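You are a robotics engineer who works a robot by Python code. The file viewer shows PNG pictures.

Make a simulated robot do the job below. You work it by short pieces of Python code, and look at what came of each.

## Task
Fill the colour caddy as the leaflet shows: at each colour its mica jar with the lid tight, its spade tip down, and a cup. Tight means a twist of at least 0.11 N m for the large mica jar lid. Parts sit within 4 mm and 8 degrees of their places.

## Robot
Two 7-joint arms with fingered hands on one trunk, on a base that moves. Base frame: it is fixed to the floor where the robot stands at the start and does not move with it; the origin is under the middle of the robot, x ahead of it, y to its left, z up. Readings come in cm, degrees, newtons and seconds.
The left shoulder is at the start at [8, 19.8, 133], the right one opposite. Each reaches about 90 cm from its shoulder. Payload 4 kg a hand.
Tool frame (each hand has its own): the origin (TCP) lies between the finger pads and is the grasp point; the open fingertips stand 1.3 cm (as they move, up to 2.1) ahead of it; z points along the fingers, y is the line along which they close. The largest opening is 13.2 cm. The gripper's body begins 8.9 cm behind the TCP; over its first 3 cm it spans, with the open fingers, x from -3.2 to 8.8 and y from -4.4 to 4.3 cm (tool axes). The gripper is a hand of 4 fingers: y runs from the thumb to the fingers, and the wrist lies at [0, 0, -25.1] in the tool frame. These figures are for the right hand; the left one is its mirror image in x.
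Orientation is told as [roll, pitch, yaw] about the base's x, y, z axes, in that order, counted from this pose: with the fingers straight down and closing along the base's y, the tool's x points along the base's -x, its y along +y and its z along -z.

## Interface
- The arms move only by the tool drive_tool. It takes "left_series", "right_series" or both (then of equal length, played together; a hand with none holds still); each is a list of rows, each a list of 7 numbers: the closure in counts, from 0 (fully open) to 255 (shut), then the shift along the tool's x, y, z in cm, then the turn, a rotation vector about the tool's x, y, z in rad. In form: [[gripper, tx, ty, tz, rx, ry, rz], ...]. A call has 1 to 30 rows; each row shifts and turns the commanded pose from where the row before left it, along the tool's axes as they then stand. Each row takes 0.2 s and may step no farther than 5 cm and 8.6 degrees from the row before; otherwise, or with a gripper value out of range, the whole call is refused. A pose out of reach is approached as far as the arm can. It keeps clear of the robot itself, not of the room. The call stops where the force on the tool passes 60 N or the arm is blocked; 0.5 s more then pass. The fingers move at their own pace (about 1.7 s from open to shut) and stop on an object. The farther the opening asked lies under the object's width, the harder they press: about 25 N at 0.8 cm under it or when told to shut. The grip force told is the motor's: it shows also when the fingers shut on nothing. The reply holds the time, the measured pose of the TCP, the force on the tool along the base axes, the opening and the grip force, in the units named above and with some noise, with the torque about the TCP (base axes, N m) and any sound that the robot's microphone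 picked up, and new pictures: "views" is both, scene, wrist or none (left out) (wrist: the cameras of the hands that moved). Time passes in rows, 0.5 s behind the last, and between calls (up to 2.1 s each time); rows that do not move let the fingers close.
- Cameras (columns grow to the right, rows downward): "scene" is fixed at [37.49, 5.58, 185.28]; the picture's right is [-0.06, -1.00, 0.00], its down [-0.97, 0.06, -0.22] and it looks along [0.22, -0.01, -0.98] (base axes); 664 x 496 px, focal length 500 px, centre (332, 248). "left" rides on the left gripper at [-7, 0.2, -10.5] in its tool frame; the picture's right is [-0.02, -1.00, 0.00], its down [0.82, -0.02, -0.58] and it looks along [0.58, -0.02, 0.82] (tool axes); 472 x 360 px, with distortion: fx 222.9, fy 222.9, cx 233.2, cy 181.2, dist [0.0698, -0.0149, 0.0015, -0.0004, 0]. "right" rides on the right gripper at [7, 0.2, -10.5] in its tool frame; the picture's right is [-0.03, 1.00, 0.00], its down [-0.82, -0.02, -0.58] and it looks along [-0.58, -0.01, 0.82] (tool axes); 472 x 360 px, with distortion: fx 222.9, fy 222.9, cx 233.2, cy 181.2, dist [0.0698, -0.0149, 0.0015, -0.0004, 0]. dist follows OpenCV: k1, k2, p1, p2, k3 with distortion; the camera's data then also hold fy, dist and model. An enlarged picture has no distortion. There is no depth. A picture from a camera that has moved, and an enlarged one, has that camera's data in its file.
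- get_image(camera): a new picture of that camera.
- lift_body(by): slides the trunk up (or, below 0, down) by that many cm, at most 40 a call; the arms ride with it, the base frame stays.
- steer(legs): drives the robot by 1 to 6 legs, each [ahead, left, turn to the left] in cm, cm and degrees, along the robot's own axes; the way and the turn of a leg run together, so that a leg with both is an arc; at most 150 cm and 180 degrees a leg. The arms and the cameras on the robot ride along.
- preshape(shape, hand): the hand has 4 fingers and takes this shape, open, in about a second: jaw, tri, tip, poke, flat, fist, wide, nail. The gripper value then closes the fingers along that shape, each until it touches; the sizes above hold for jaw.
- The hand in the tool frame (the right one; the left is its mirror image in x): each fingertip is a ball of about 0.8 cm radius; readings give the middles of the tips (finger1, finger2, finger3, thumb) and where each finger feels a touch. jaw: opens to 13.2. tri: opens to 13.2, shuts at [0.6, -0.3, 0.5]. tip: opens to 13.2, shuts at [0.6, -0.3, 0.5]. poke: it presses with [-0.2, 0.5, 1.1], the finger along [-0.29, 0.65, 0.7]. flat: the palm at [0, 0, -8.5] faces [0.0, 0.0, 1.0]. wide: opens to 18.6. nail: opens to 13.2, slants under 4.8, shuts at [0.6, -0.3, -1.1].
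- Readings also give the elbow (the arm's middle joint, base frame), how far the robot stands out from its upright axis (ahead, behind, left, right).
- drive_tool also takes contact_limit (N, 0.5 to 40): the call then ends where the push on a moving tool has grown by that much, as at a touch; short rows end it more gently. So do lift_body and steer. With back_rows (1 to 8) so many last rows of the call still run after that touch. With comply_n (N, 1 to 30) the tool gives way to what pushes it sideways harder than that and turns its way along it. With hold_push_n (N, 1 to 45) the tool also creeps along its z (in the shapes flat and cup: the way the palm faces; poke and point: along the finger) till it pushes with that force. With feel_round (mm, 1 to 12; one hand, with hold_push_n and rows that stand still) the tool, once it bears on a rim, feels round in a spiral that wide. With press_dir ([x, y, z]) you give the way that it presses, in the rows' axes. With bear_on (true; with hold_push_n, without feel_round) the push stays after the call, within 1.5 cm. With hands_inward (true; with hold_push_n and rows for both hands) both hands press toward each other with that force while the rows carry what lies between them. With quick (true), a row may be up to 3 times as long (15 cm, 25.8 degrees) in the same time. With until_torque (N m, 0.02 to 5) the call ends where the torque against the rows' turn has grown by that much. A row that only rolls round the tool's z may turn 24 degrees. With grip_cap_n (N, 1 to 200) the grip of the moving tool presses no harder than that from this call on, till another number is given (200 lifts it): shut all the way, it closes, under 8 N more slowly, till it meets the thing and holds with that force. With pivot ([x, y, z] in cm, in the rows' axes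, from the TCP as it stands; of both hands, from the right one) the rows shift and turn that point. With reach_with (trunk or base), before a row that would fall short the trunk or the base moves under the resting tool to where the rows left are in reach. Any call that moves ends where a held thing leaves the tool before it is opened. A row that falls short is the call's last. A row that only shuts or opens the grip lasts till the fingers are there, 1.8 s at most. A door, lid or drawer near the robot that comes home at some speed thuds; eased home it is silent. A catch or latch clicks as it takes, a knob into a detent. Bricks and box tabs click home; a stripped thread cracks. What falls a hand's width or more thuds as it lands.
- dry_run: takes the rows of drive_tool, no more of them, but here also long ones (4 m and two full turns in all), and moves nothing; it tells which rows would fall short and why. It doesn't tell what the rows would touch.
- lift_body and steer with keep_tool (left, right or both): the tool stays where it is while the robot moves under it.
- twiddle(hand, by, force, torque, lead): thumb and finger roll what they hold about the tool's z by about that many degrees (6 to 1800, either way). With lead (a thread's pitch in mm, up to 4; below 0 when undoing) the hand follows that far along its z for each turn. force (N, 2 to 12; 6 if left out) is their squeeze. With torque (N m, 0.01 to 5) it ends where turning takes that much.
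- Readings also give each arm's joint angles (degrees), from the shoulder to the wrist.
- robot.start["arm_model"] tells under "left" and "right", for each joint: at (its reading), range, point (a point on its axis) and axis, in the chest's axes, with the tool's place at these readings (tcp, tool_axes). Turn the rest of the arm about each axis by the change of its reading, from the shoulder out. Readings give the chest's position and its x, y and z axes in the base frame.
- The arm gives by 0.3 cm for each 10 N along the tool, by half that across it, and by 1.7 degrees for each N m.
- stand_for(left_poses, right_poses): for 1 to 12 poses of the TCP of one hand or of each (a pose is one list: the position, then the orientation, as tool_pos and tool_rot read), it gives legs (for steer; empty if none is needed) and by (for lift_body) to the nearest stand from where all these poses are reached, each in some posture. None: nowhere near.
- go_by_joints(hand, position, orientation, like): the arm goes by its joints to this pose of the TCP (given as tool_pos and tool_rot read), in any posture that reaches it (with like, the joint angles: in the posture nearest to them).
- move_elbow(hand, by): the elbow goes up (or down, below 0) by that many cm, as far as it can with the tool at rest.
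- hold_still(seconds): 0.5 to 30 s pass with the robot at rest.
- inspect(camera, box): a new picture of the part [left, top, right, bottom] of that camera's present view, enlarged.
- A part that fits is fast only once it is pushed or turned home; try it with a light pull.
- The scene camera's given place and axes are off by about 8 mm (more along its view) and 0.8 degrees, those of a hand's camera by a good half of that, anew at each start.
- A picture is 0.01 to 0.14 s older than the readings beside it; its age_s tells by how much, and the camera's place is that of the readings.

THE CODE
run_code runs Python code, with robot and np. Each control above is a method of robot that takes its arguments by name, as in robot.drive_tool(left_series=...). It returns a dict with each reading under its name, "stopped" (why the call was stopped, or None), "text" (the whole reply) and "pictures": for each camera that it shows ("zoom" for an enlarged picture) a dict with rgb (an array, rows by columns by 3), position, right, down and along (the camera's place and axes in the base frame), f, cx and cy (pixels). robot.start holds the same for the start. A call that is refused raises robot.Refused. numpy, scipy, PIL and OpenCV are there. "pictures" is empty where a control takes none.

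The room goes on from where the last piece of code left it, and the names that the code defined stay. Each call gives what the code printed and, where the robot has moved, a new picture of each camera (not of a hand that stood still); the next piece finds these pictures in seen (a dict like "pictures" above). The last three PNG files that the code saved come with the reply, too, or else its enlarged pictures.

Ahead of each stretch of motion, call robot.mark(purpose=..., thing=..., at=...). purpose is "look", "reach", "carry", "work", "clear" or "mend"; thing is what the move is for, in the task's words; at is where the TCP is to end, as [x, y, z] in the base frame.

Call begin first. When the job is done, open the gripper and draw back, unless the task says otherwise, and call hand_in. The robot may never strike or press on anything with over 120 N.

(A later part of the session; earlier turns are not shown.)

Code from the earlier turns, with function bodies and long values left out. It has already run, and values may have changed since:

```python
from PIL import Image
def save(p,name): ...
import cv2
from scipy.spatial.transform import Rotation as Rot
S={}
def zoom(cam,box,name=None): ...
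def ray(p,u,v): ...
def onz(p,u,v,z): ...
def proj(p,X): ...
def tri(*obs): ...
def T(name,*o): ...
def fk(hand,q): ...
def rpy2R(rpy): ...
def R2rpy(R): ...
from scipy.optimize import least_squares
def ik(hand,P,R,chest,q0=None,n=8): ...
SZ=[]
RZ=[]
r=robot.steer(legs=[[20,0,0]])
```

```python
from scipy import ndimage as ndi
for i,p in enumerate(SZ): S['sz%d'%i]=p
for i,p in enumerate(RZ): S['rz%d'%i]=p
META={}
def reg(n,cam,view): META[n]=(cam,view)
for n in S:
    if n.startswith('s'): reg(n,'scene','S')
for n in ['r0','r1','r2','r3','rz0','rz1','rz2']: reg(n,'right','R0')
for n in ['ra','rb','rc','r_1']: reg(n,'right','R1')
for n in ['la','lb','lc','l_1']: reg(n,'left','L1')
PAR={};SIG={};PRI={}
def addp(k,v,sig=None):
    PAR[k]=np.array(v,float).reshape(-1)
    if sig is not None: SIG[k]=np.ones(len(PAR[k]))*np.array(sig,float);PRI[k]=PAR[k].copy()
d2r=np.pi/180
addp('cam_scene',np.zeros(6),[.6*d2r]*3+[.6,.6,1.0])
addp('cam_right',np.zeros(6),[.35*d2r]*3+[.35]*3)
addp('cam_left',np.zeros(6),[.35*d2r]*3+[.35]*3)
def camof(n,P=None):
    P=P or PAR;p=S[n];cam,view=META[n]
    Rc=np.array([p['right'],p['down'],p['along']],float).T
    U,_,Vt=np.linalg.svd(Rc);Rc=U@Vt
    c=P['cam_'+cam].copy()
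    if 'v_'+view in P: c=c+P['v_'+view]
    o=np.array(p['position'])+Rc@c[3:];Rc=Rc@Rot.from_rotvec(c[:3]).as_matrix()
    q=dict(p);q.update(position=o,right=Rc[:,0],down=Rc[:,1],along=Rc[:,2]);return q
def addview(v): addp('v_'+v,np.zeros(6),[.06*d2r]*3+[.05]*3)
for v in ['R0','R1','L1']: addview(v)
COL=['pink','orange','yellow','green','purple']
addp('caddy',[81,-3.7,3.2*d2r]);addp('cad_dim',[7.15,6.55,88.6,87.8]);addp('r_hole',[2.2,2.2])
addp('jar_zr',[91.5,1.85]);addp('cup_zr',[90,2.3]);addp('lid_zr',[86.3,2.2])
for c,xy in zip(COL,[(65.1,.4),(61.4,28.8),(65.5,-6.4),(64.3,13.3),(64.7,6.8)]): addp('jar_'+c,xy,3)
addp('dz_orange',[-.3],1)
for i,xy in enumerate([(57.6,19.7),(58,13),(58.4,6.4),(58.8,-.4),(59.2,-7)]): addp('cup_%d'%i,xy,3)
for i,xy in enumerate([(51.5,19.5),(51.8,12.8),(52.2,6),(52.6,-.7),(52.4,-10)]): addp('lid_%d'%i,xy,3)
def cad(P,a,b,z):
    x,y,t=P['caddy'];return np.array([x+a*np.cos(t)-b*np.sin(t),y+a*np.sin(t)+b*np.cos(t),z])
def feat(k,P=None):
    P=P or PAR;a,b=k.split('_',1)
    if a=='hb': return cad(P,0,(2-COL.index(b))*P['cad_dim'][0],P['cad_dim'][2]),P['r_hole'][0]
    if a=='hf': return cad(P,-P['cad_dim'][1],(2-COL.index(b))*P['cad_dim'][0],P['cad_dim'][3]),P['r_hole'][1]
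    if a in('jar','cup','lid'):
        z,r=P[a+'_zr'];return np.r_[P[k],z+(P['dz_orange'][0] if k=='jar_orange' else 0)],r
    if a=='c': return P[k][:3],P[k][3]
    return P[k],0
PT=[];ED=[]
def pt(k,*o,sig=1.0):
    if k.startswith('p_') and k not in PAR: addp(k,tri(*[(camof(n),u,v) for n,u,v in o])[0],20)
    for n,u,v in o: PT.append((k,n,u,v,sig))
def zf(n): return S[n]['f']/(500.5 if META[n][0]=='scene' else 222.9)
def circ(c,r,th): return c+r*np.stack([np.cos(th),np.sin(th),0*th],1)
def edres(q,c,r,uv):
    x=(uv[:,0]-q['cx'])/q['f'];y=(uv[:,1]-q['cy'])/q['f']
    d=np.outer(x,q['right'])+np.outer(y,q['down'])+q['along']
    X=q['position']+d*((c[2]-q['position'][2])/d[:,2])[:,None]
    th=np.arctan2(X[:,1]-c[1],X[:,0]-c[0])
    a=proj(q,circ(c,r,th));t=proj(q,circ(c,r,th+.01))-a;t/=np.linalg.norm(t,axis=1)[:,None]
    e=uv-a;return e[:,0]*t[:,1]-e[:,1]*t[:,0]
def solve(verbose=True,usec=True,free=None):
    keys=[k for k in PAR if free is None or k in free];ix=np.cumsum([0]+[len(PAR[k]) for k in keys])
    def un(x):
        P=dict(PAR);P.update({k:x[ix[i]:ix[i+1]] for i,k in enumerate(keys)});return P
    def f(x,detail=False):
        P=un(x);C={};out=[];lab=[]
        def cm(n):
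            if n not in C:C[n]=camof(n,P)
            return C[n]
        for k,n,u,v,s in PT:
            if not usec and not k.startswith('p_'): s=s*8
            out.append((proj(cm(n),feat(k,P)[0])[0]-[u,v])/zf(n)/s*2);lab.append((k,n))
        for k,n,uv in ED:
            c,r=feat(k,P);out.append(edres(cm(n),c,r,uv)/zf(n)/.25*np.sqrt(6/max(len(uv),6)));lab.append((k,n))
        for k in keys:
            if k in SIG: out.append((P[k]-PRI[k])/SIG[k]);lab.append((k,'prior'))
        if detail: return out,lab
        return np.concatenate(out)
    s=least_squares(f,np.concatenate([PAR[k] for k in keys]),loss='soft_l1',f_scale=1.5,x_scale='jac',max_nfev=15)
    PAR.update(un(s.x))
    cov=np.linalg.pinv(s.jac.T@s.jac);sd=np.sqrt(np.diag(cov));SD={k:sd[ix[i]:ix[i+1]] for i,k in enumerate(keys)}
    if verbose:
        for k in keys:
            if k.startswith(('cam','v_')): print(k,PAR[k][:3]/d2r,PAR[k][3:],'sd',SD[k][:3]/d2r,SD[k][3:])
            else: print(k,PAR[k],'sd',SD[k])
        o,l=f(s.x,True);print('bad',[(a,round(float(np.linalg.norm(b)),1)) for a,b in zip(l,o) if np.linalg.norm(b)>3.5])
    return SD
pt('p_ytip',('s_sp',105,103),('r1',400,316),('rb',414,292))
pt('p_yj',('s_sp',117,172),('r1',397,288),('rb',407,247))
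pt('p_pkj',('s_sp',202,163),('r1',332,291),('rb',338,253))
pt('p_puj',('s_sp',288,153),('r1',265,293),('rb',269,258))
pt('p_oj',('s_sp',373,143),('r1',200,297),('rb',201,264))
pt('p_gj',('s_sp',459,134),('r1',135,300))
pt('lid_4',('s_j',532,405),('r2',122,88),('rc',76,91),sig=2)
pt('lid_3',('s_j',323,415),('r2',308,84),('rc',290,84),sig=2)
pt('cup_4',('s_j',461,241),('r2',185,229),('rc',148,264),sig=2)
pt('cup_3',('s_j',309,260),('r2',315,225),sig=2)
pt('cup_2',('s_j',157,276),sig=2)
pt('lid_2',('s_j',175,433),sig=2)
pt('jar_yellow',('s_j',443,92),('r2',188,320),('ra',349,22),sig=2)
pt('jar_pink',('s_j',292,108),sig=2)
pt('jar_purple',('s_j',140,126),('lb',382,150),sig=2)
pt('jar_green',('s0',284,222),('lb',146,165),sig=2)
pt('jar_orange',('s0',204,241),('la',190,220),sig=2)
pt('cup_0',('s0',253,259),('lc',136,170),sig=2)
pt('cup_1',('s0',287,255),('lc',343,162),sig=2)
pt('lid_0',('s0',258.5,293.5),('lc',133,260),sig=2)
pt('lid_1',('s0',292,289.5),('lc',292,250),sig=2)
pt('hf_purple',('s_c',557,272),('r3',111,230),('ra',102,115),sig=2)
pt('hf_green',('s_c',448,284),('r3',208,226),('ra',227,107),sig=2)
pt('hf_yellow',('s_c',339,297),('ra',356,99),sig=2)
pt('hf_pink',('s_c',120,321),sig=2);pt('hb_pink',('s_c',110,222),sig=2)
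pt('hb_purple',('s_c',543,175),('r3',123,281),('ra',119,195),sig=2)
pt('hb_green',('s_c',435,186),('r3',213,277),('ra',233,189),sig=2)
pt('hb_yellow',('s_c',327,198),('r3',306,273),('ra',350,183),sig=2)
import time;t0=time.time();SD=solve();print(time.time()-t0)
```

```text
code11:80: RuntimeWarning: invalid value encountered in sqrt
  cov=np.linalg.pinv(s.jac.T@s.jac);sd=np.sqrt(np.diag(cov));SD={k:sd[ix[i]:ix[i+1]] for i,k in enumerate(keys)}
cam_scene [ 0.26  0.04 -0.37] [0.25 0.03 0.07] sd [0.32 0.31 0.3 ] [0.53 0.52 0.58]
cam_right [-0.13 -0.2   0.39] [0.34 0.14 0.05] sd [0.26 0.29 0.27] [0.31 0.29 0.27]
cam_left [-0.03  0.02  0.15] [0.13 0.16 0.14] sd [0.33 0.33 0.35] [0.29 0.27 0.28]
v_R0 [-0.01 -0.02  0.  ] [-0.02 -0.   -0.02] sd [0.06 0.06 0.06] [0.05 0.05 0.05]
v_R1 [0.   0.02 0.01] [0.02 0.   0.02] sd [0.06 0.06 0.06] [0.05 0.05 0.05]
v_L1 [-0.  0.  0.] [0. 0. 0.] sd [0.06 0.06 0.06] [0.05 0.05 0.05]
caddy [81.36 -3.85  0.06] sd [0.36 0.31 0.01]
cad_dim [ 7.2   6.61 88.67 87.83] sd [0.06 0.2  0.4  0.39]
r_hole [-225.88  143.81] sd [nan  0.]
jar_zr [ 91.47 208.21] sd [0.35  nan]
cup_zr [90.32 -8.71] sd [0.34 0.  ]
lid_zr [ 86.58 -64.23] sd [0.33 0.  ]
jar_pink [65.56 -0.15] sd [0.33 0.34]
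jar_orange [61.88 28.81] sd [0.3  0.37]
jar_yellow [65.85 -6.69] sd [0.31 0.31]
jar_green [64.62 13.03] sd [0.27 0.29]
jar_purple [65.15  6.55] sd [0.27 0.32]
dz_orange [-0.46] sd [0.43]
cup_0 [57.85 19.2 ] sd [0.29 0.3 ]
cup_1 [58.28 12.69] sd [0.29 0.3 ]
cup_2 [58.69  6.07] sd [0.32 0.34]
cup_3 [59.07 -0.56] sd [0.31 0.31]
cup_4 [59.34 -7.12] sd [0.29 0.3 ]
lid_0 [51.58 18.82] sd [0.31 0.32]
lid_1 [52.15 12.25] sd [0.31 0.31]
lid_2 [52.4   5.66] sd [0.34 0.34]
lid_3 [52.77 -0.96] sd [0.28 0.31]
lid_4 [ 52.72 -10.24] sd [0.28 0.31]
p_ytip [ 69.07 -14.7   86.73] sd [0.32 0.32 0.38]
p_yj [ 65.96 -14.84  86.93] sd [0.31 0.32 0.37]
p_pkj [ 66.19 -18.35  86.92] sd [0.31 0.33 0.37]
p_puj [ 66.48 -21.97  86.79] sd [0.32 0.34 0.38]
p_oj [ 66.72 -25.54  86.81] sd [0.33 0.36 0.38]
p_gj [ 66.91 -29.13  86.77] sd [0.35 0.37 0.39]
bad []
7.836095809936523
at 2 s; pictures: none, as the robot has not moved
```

```python
addp('r_hole',[2.2,2.2],.5);addp('jar_zr',[91.47,1.85],[3,.5]);addp('cup_zr',[90.3,2.3],[3,.5]);addp('lid_zr',[86.55,2.2],[3,.5])
def edges(n,c,r,w=1.5,arc=None,N=72,pol=0,ridge=False,thr=1.0,q=None):
    q=q or camof(n);z=zf(n);im=ndi.gaussian_filter(np.asarray(S[n]['rgb'],float),(z*.35,z*.35,0))
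    th=np.linspace(0,2*np.pi,N,endpoint=False) if arc is None else np.radians(np.linspace(arc[0],arc[1],max(8,int(N*(arc[1]-arc[0])/360))))
    a=proj(q,circ(c,r,th));t=proj(q,circ(c,r,th+.01))-a;t/=np.linalg.norm(t,axis=1)[:,None]
    nn=np.stack([t[:,1],-t[:,0]],1);o=proj(q,circ(c,r+.05,th))-a;nn*=np.sign((nn*o).sum(1))[:,None]
    s=np.linspace(-w*z,w*z,41);out=[];H,W=im.shape[:2]
    for ai,ni,ti in zip(a,nn,t):
        if not(w*z+1<ai[0]<W-w*z-2 and w*z+1<ai[1]<H-w*z-2): continue
        pr=0
        for dt in(-z*.4,0,z*.4):
            P_=ai+np.outer(s,ni)+dt*ti-.5
            pr=pr+np.stack([ndi.map_coordinates(im[...,k],[P_[:,1],P_[:,0]],order=1) for k in range(3)],1)/3
        g=np.gradient(pr,s,axis=0)*z
        m=np.linalg.norm(g,axis=1) if pol==0 else pol*g.sum(1)/1.7
        if ridge: m=pr.mean(1)-pr.mean()
        j=np.argmax(m)
        if 0<j<len(s)-1 and m[j]>thr: out.append(ai+s[j]*ni)
    return np.array(out).reshape(-1,2)
def fitc(n,uv,c,r,fixr=False,q=None):
    q=q or camof(n)
    f=lambda x:edres(q,np.r_[x[:2],c[2]],r if fixr else x[2],uv)/zf(n)
    s=least_squares(f,[c[0],c[1],r],loss='cauchy',f_scale=.15)
    return np.r_[s.x[:2],c[2]],(r if fixr else s.x[2]),s.fun
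def meas(k,n,add=True,w=2.0,**kw):
    c,r=feat(k);fix=kw.get('arc') is not None
    uv=edges(n,c,r,w=w,**kw)
    if len(uv)<6: print(k,n,'few');return
    c2,r2,e=fitc(n,uv,c,r,fixr=fix)
    uv=edges(n,c2,r2,w=.9,**kw)
    if len(uv)<6: print(k,n,'few');return
    c2,r2,e=fitc(n,uv,c2,r2,fixr=fix);g=np.abs(e)<.3
    print(k,n,'d',(c2-c)[:2],'r %.2f'%r2,'n',g.sum(),len(g),'rms %.2f'%np.std(e[g]))
    if add:
        ED[:]=[x for x in ED if (x[0],x[1])!=(k,n)];ED.append((k,n,uv[g]))
    return c2,r2
def overlay(n,feats=(),pts=(),sc=1.5):
    im=cv2.resize(np.asarray(S[n]['rgb']).astype(np.uint8),None,fx=sc,fy=sc,interpolation=cv2.INTER_CUBIC);q=camof(n)
    for k in feats:
        c,r=feat(k) if isinstance(k,str) else k
        if ((c-q['position'])@q['along'])<1: continue
        for u,v in proj(q,circ(c,r,np.linspace(0,6.283,40))):
            if abs(u)<3000 and abs(v)<3000: cv2.circle(im,(int(u*sc),int(v*sc)),1,(0,255,255),-1)
    for k,m,uv in ED:
        if m==n:
            for u,v in uv: cv2.circle(im,(int(u*sc),int(v*sc)),1,(255,0,0),-1)
    for X in pts:
        u,v=proj(q,X)[0];cv2.drawMarker(im,(int(u*sc),int(v*sc)),(255,255,0),cv2.MARKER_CROSS,9,1)
    return im
def sheet(ims,name,cols=2):
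    h=max(i.shape[0] for i in ims);w=max(i.shape[1] for i in ims);rows=(len(ims)+cols-1)//cols
    o=np.zeros((rows*h,cols*w,3),np.uint8)
    for j,i in enumerate(ims): o[j//cols*h:j//cols*h+i.shape[0],j%cols*w:j%cols*w+i.shape[1]]=i
    Image.fromarray(o).save(name)
for k,n in [('hb_pink','sz0'),('hb_orange','sz0'),('hb_yellow','sz2'),('hb_green','sz1'),('hb_purple','sz1'),('hf_pink','sz2'),('hf_orange','sz2'),('hf_yellow','sz2'),('hf_green','sz3'),('hf_purple','sz3')]: meas(k,n,pol=1)
for c in COL[2:]:
    for a in('hb_','hf_'): meas(a+c,'ra',pol=1)
for c in COL[3:]:
    for a in('hb_','hf_'): meas(a+c,'rz2',pol=1)
for k,n in [('cup_0','sz5'),('cup_1','sz5'),('cup_2','sz5'),('cup_3','sz8'),('cup_4','sz8'),('cup_4','rz1'),('cup_3','rz1'),('cup_4','rc'),('cup_0','lc'),('cup_1','lc')]: meas(k,n,ridge=True)
for k,n in [('lid_0','sz5'),('lid_1','sz5'),('lid_2','sz5'),('lid_3','sz8'),('lid_4','sz8'),('lid_4','rz1'),('lid_3','rz1'),('lid_4','rc'),('lid_3','rc')]: meas(k,n,pol=-1)
ALL=['hb_'+c for c in COL]+['hf_'+c for c in COL]+['jar_'+c for c in COL]+['cup_%d'%i for i in range(5)]+['lid_%d'%i for i in range(5)]
sheet([overlay(n,ALL,sc=1.2) for n in ['sz2','sz5','sz6','sz4']],'a.png')
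sheet([overlay(n,ALL,sc=1.5) for n in ['ra','rc','rz1','rz2']],'b.png')
sheet([overlay(n,ALL,sc=1.5) for n in ['la','lb','lc']],'c.png')
```

```text
hb_pink sz0 d [-0.05  0.01] r 2.18 n 72 72 rms 0.04
hb_orange sz0 d [-0.06  0.02] r 2.18 n 72 72 rms 0.04
hb_yellow sz2 d [-0.06  0.03] r 2.18 n 41 41 rms 0.03
hb_green sz1 d [-0.05  0.05] r 2.18 n 72 72 rms 0.03
hb_purple sz1 d [-0.05  0.07] r 2.18 n 72 72 rms 0.05
hf_pink sz2 d [-0.01  0.  ] r 2.23 n 72 72 rms 0.04
hf_orange sz2 d [-0.01  0.01] r 2.23 n 72 72 rms 0.04
hf_yellow sz2 d [-0.    0.03] r 2.23 n 51 51 rms 0.03
hf_green sz3 d [-0.01  0.04] r 2.23 n 72 72 rms 0.03
hf_purple sz3 d [-0.01  0.06] r 2.23 n 72 72 rms 0.03
hb_yellow ra d [0.14 0.04] r 2.18 n 72 72 rms 0.08
hf_yellow ra d [0.14 0.04] r 2.25 n 70 72 rms 0.10
hb_green ra d [0.09 0.02] r 2.18 n 72 72 rms 0.08
hf_green ra d [0.1  0.01] r 2.24 n 72 72 rms 0.08
hb_purple ra d [0.03 0.02] r 2.17 n 71 72 rms 0.09
hf_purple ra d [0.06 0.02] r 2.23 n 72 72 rms 0.09
hb_green rz2 d [ 0.14 -0.  ] r 2.18 n 72 72 rms 0.06
hf_green rz2 d [0.15 0.01] r 2.23 n 72 72 rms 0.07
hb_purple rz2 d [0.03 0.  ] r 2.17 n 72 72 rms 0.07
hf_purple rz2 d [0.07 0.01] r 2.23 n 72 72 rms 0.08
cup_0 sz5 d [-0.08  0.01] r 2.47 n 71 72 rms 0.12
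cup_1 sz5 d [-0.08 -0.06] r 2.46 n 72 72 rms 0.10
cup_2 sz5 d [-0.08 -0.  ] r 2.47 n 72 72 rms 0.09
cup_3 sz8 d [-0.04  0.05] r 2.47 n 66 66 rms 0.08
cup_4 sz8 d [0.08 0.03] r 2.46 n 52 52 rms 0.09
cup_4 rz1 d [0.23 0.02] r 2.48 n 72 72 rms 0.10
cup_3 rz1 d [0.14 0.09] r 2.49 n 57 62 rms 0.12
cup_4 rc d [0.16 0.03] r 2.50 n 65 72 rms 0.15
cup_0 lc d [-0.22 -0.  ] r 2.48 n 70 72 rms 0.11
cup_1 lc d [-0.22 -0.03] r 2.47 n 71 72 rms 0.10
lid_0 sz5 d [0.01 0.  ] r 2.21 n 72 72 rms 0.12
lid_1 sz5 d [-0.16  0.01] r 2.19 n 61 72 rms 0.13
lid_2 sz5 d [-0.02  0.02] r 2.18 n 53 72 rms 0.11
lid_3 sz8 d [0.06 0.07] r 2.19 n 59 72 rms 0.12
lid_4 sz8 d [0.06 0.04] r 2.19 n 71 72 rms 0.10
lid_4 rz1 d [0.19 0.  ] r 2.12 n 64 65 rms 0.06
lid_3 rz1 d [0.22 0.08] r 2.13 n 62 65 rms 0.07
lid_4 rc d [0.07 0.  ] r 2.18 n 47 68 rms 0.14
lid_3 rc d [0.1  0.01] r 2.22 n 65 72 rms 0.15
at 2 s; pictures: a.png, b.png, c.png
```

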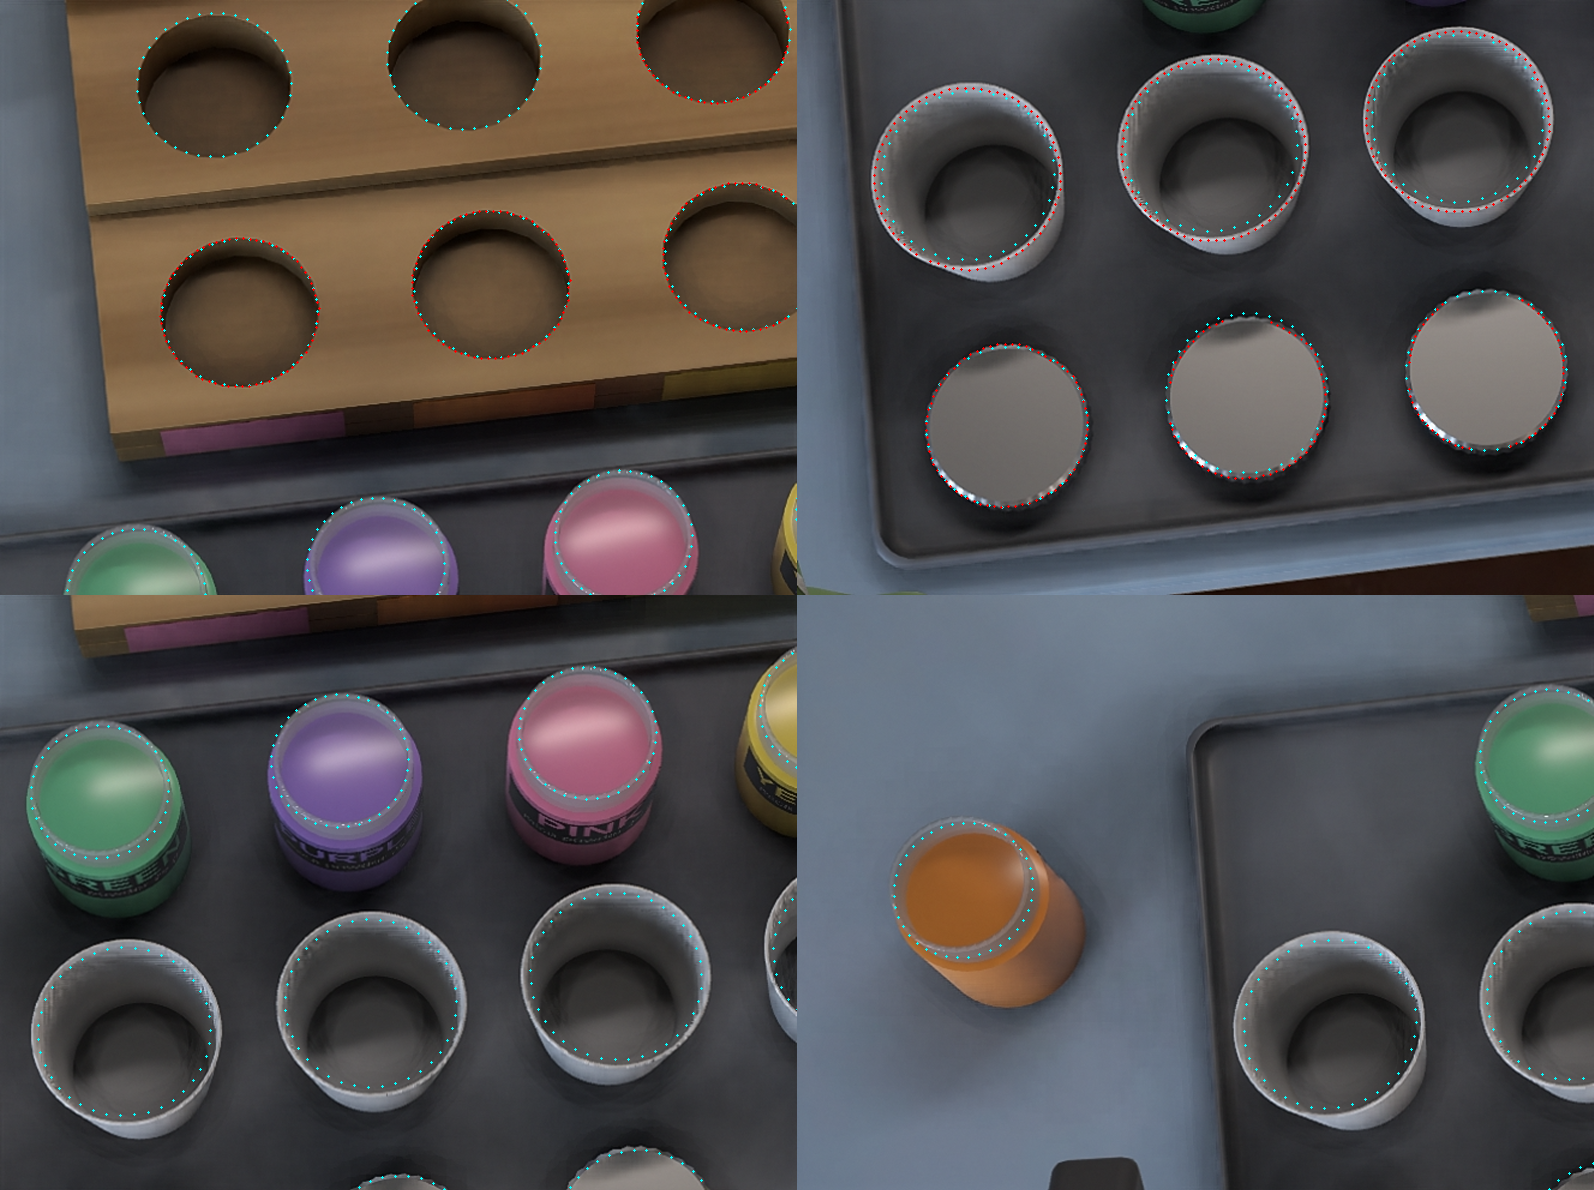

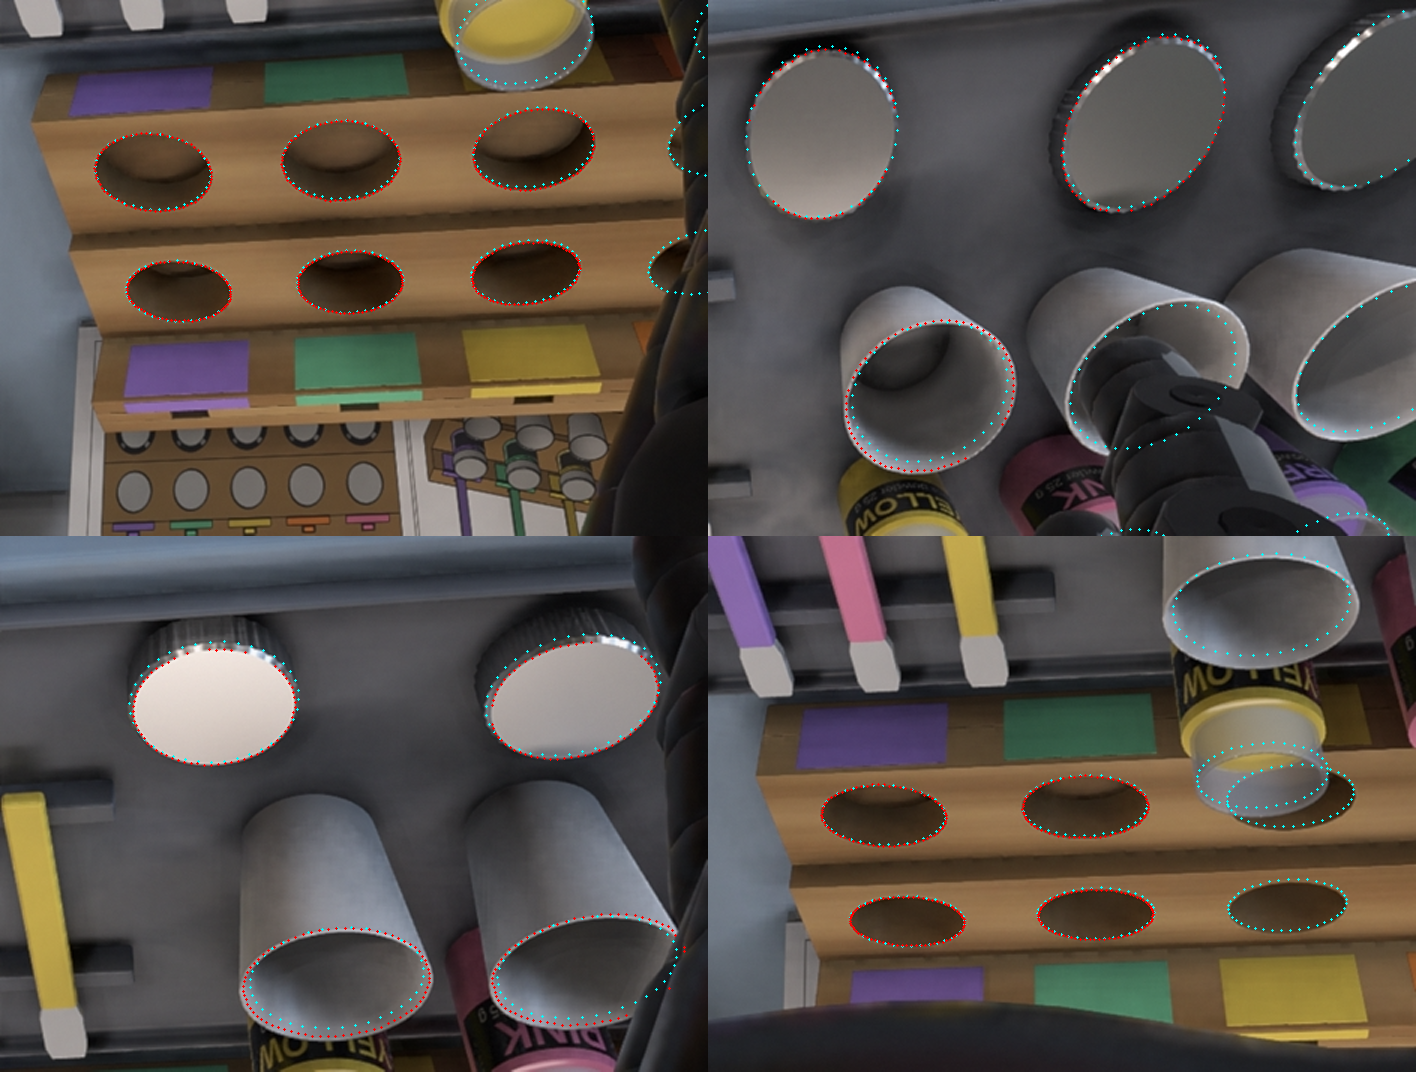

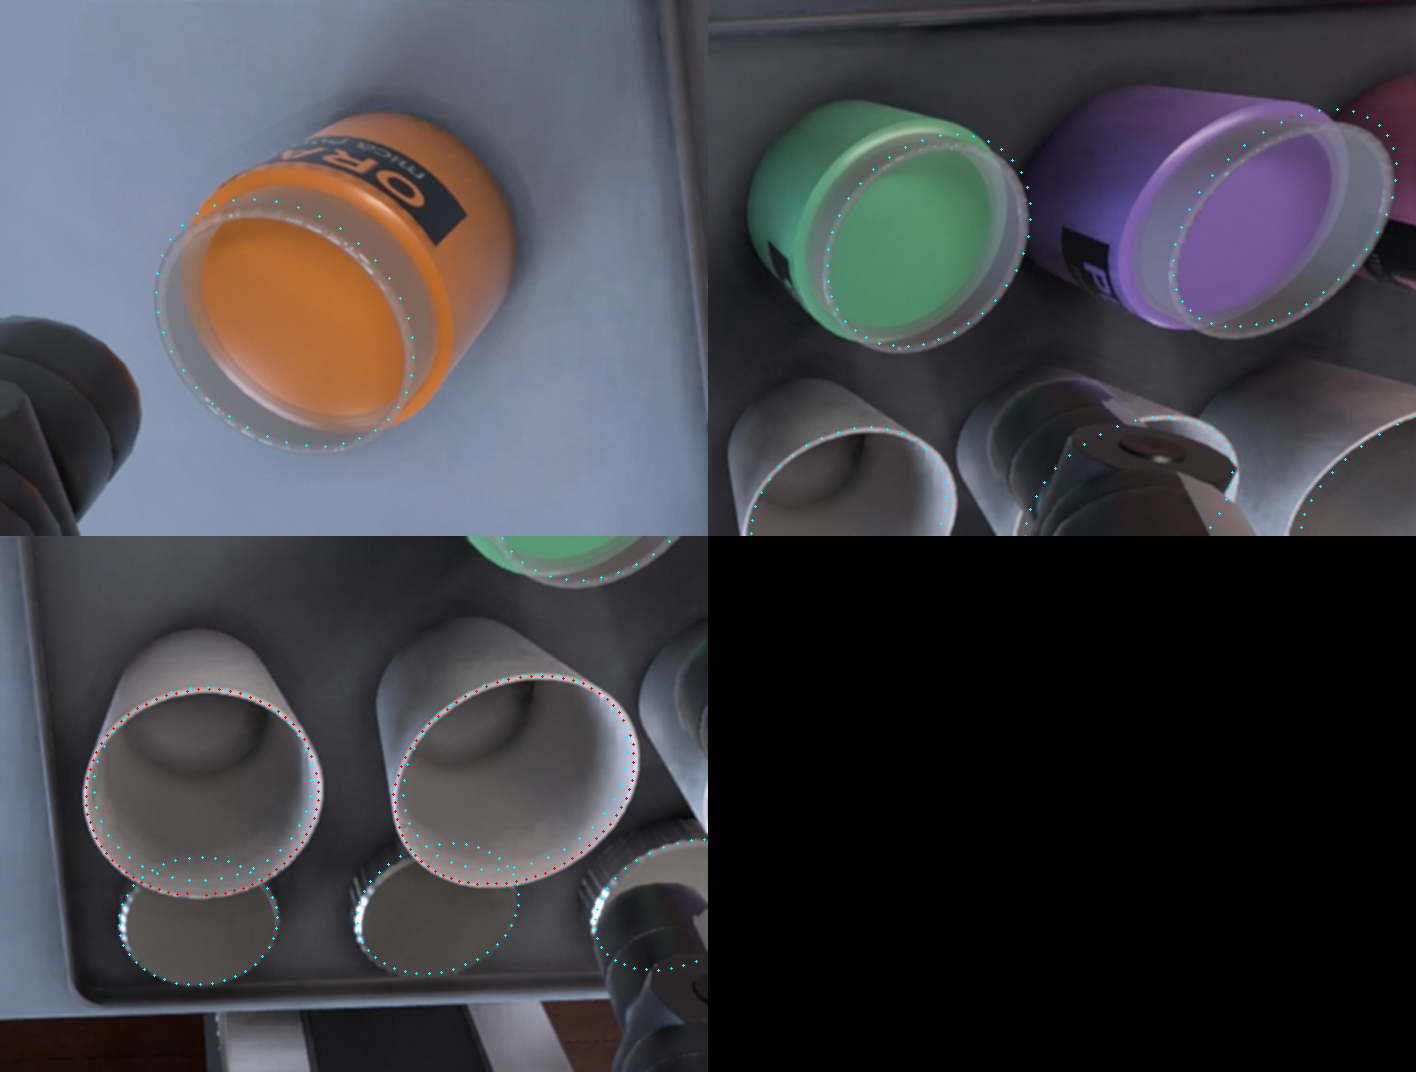

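```python
for k,n in [('jar_green','sz6'),('jar_purple','sz6'),('jar_pink','sz6'),('jar_yellow','sz7'),('jar_orange','sz4'),('jar_orange','la'),('jar_green','lb'),('jar_purple','lb')]: meas(k,n,ridge=True,w=2.5 if n[0]=='l' else 1.0,add=False)
def Z(cam,box,n,view):
    p=zoom(cam,box);S[n]=p;reg(n,cam,view);return p
Z('scene',[230,180,320,247],'sf1','S');Z('scene',[360,215,450,282],'sf2','S')
def tips(r,h): 
    return np.array(r[h+'_tool_pos'])+np.array(r[h+'_fingertips'])@rpy2R(r[h+'_tool_rot']).T
ST1=r
def ballov(n,Xs,sc=1.5,rad=.8):
    im=overlay(n,sc=sc);q=camof(n)
    for X in Xs:
        d=X-q['position'];L=np.linalg.norm(d);d/=L;a=np.cross(d,[0,1,0.1]);a/=np.linalg.norm(a);b=np.cross(d,a)
        th=np.linspace(0,6.283,30);P_=X+rad*(np.outer(np.cos(th),a)+np.outer(np.sin(th),b))
        for u,v in proj(q,P_): 
            if abs(u)<3000 and abs(v)<3000: cv2.circle(im,(int(u*sc),int(v*sc)),1,(0,255,255),-1)
    return im
sheet([ballov('sz10',tips(robot.start,'left'),1.2),ballov('sz11',tips(robot.start,'right'),1.2),ballov('sf1',tips(ST1,'left'),1.2),ballov('sf2',tips(ST1,'right'),1.2)],'a.png')
Z('right',[50,115,150,225],'rf1','R1');Z('right',[320,110,420,220],'rf2','R1');Z('left',[40,95,140,205],'lf1','L1');Z('left',[315,100,415,210],'lf2','L1')
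sheet([ballov('rf1',tips(ST1,'right')),ballov('rf2',tips(ST1,'right')),ballov('lf1',tips(ST1,'left')),ballov('lf2',tips(ST1,'left'))],'b.png')
```

```text
jar_green sz6 d [0.02 0.04] r 1.76 n 51 65 rms 0.11
jar_purple sz6 d [-0.06 -0.07] r 1.77 n 50 56 rms 0.09
jar_pink sz6 d [-0.07  0.04] r 1.76 n 42 50 rms 0.12
jar_yellow sz7 d [0.06 0.01] r 1.76 n 34 51 rms 0.09
jar_orange sz4 d [0.13 0.15] r 1.81 n 57 61 rms 0.07
jar_orange la d [-0.15  0.04] r 1.80 n 53 55 rms 0.08
jar_green lb d [-0.14  0.06] r 1.79 n 66 69 rms 0.12
jar_purple lb d [-0.23 -0.01] r 1.79 n 70 72 rms 0.11
at 2 s; pictures: a.png, b.png
```

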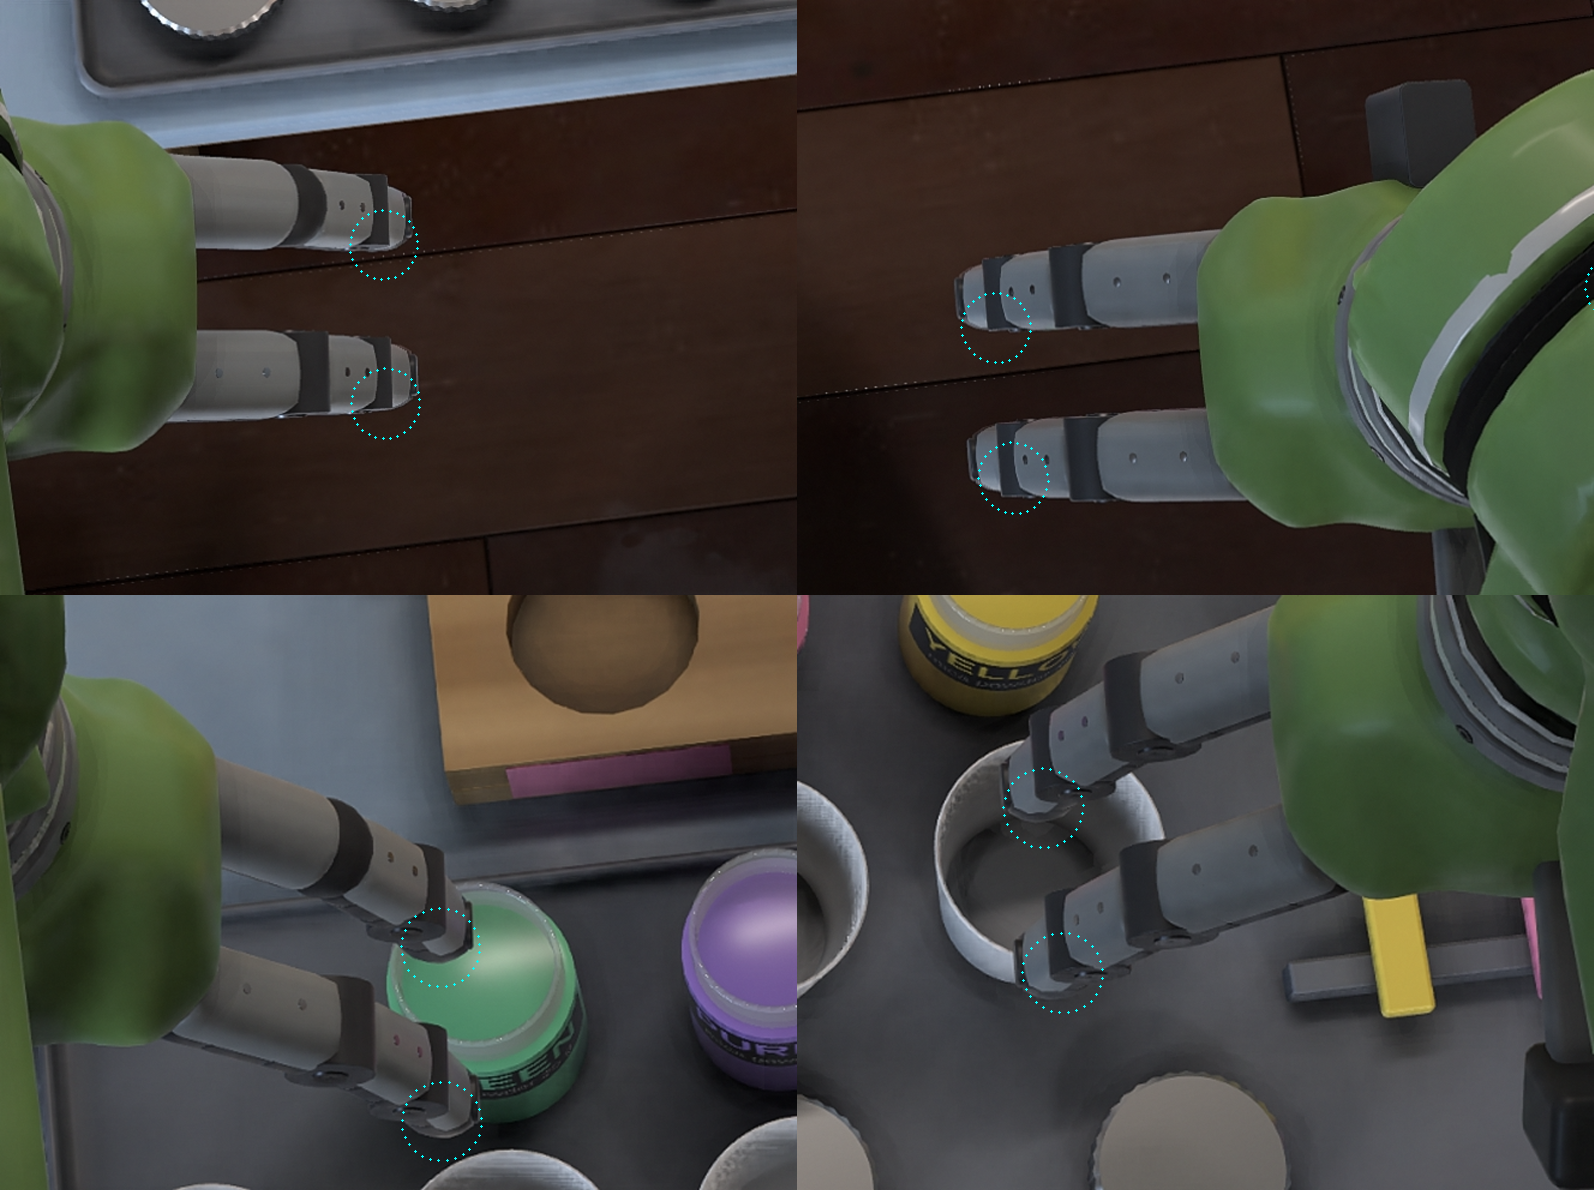

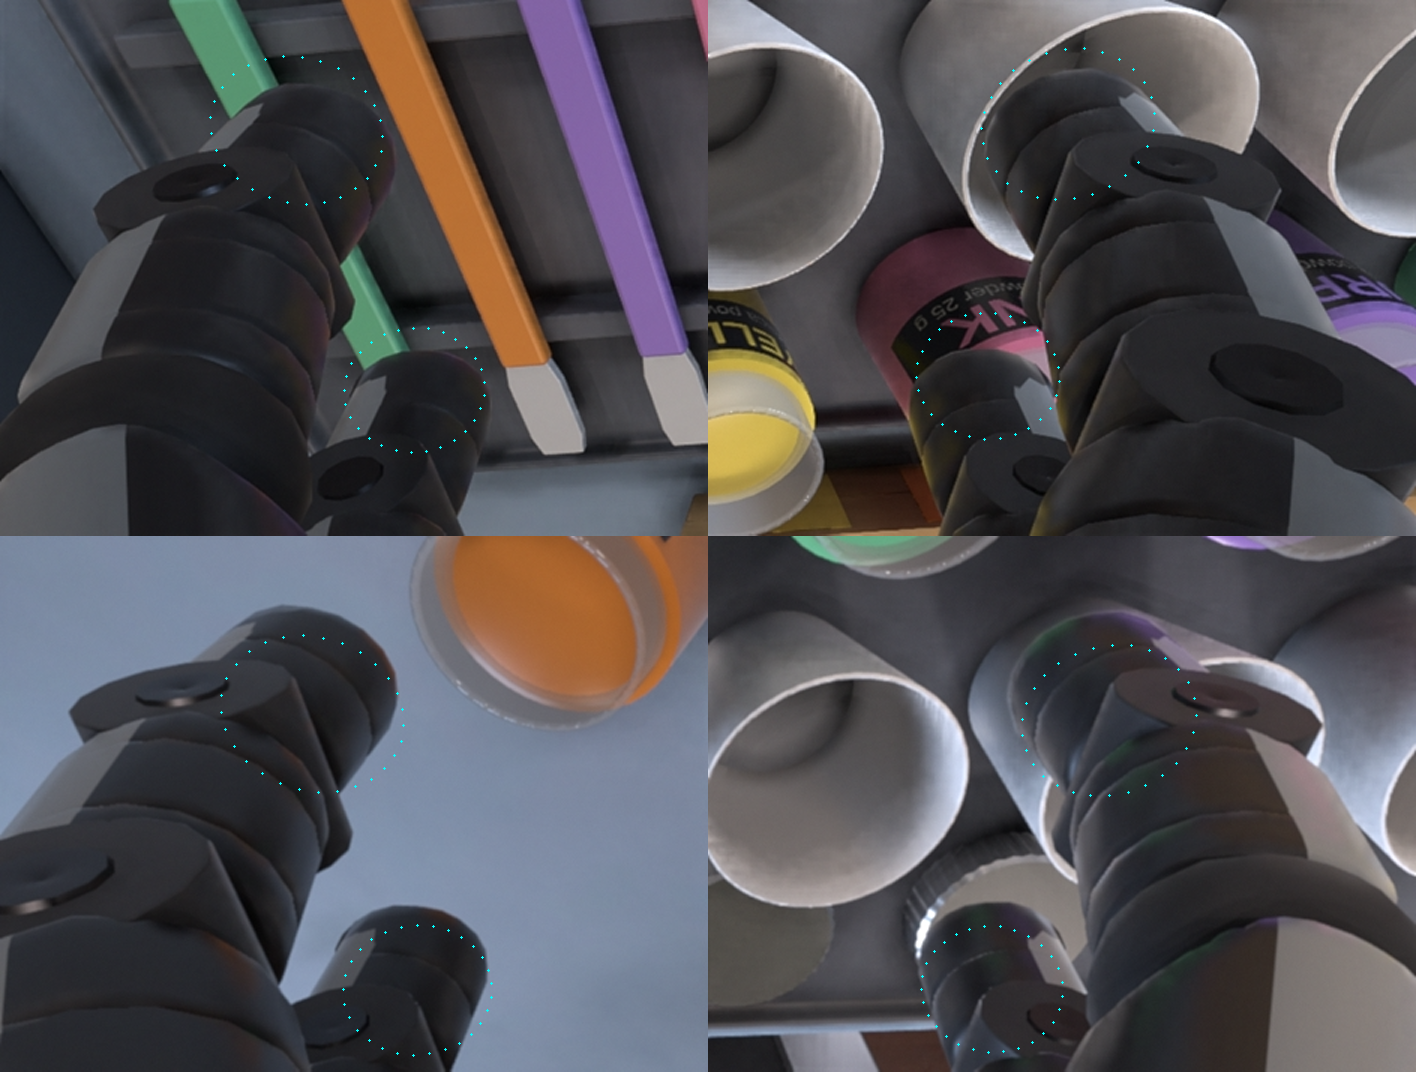

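```python
_feat=feat
FIX={}
def feat(k,P=None):
    if k in FIX: return FIX[k],0
    return _feat(k,P)
def tipobs(n,X,du,dv,sc,sig):
    k='p_fix%d'%len(FIX);FIX[k]=X;u,v=proj(camof(n),X)[0];PT.append((k,n,u+du/sc,v+dv/sc,sig));return u*sc,v*sc
tl=tips(robot.start,'left');tr=tips(robot.start,'right');tl1=tips(ST1,'left');tr1=tips(ST1,'right')
print(tl,tr)
def near(n,Xs,u,v,sc): return Xs[np.argmin(np.linalg.norm(proj(camof(n),Xs)*sc-[u,v],axis=1))]
for n,Xs,u,v,du,dv in [('sz10',tl,384,245,-8,-32),('sz10',tl,385,403,-4,-31),('sz11',tr,199,327,-4,-33),('sz11',tr,216,478,-8,-16)]: tipobs(n,near(n,Xs,u,v,1.2),du,dv,1.2,1.2)
for n,Xs,u,v,du,dv in [('rf1',tr1,297,130,4,28),('rf1',tr1,416,390,2,25),('rf2',tr1,361,122,3,23),('rf2',tr1,279,376,-2,34),('lf1',tl1,313,178,-8,-31),('lf1',tl1,417,454,-5,-19),('lf2',tl1,401,184,-12,-32),('lf2',tl1,285,452,-2,-22)]: tipobs(n,near(n,Xs,u,v,1.5),du,dv,1.5,2.5)
PAR['jar_zr'][1]=1.79
for k,n in [('jar_green','sz6'),('jar_purple','sz6'),('jar_pink','sz6'),('jar_yellow','sz7'),('jar_orange','sz4'),('jar_orange','la'),('jar_green','lb'),('jar_purple','lb')]: meas(k,n,ridge=True,w=2.5 if n[0]=='l' else 1.0)
ED[:]=[e for e in ED if not(e[0].startswith('lid') and e[1]=='rz1')]
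PT[:]=[p for p in PT if p[0].startswith('p_') or p[0] in('jar_yellow',)]
t0=time.time();SD=solve();print(time.time()-t0)
sheet([ballov('rf1',tr1),ballov('rf2',tr1),ballov('lf1',tl1),ballov('lf2',tl1)],'b.png')
sheet([ballov('sz10',tl,1.2),ballov('sz11',tr,1.2),ballov('sf1',tl1,1.2),ballov('sf2',tr1,1.2)],'a.png')
```

```text
[[42.78 28.14 98.38]
 [39.18 28.12 98.41]
 [39.12 13.34 98.33]
 [42.79 13.26 98.31]] [[ 34.7   -6.17  98.12]
 [ 38.14  -6.06  98.05]
 [ 38.22 -20.83  98.14]
 [ 34.57 -20.89  98.15]]
jar_green sz6 d [0.02 0.04] r 1.76 n 51 65 rms 0.10
jar_purple sz6 d [-0.07 -0.07] r 1.77 n 49 60 rms 0.09
jar_pink sz6 d [-0.07  0.04] r 1.76 n 42 55 rms 0.12
jar_yellow sz7 d [-0.03  0.02] r 1.68 n 41 55 rms 0.07
jar_orange sz4 d [0.13 0.15] r 1.81 n 57 61 rms 0.07
jar_orange la d [-0.15  0.04] r 1.80 n 53 56 rms 0.07
jar_green lb d [-0.14  0.06] r 1.79 n 66 70 rms 0.12
jar_purple lb d [-0.23 -0.01] r 1.79 n 69 71 rms 0.11
cam_scene [ 0.67  0.09 -0.55] [ 0.26  1.12 -0.03] sd [0.26 0.15 0.1 ] [0.26 0.44 0.14]
cam_right [-0.14 -0.44  0.08] [ 0.36 -0.2  -0.06] sd [0.15 0.11 0.1 ] [0.07 0.07 0.07]
cam_left [ 0.21 -0.09 -0.02] [0.21 0.49 0.22] sd [0.26 0.17 0.17] [0.08 0.09 0.07]
v_R0 [ 0.01 -0.02  0.01] [-0.03 -0.   -0.02] sd [0.05 0.06 0.05] [0.05 0.04 0.05]
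v_R1 [-0.02  0.01 -0.01] [ 0.04 -0.    0.02] sd [0.05 0.05 0.05] [0.05 0.04 0.05]
v_L1 [ 0.01 -0.   -0.  ] [0.   0.01 0.  ] sd [0.06 0.06 0.06] [0.05 0.05 0.05]
caddy [81.05 -3.86  0.07] sd [0.09 0.06 0.  ]
cad_dim [ 7.21  6.6  88.57 87.74] sd [0.02 0.03 0.1  0.09]
r_hole [2.18 2.24] sd [0.01 0.01]
jar_zr [91.46  1.79] sd [0.07 0.01]
cup_zr [90.24  2.48] sd [0.06 0.01]
lid_zr [86.29  2.2 ] sd [0.09 0.01]
jar_pink [65.12 -0.16] sd [0.05 0.05]
jar_orange [61.47 28.82] sd [0.06 0.06]
jar_yellow [65.47 -6.71] sd [0.06 0.06]
jar_green [64.23 13.01] sd [0.04 0.04]
jar_purple [64.68  6.44] sd [0.05 0.04]
dz_orange [-0.31] sd [0.1]
cup_0 [57.32 19.15] sd [0.05 0.04]
cup_1 [57.77 12.56] sd [0.05 0.04]
cup_2 [58.21  5.99] sd [0.05 0.04]
cup_3 [58.65 -0.59] sd [0.05 0.04]
cup_4 [59.09 -7.18] sd [0.05 0.04]
lid_0 [51.18 18.75] sd [0.06 0.05]
lid_1 [51.6  12.18] sd [0.06 0.04]
lid_2 [52.02  5.58] sd [0.06 0.04]
lid_3 [52.5  -1.01] sd [0.05 0.04]
lid_4 [ 52.47 -10.33] sd [0.05 0.04]
p_ytip [ 68.8  -14.77  86.58] sd [0.14 0.07 0.16]
p_yj [ 65.67 -14.92  86.8 ] sd [0.14 0.07 0.16]
p_pkj [ 65.91 -18.44  86.8 ] sd [0.13 0.08 0.16]
p_puj [ 66.21 -22.07  86.69] sd [0.14 0.09 0.16]
p_oj [ 66.46 -25.64  86.73] sd [0.14 0.11 0.16]
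p_gj [ 66.67 -29.23  86.71] sd [0.16 0.12 0.17]
bad [(('jar_yellow', 'sz7'), 5.4)]
29.0731098651886
at 2 s; pictures: b.png, a.png
```

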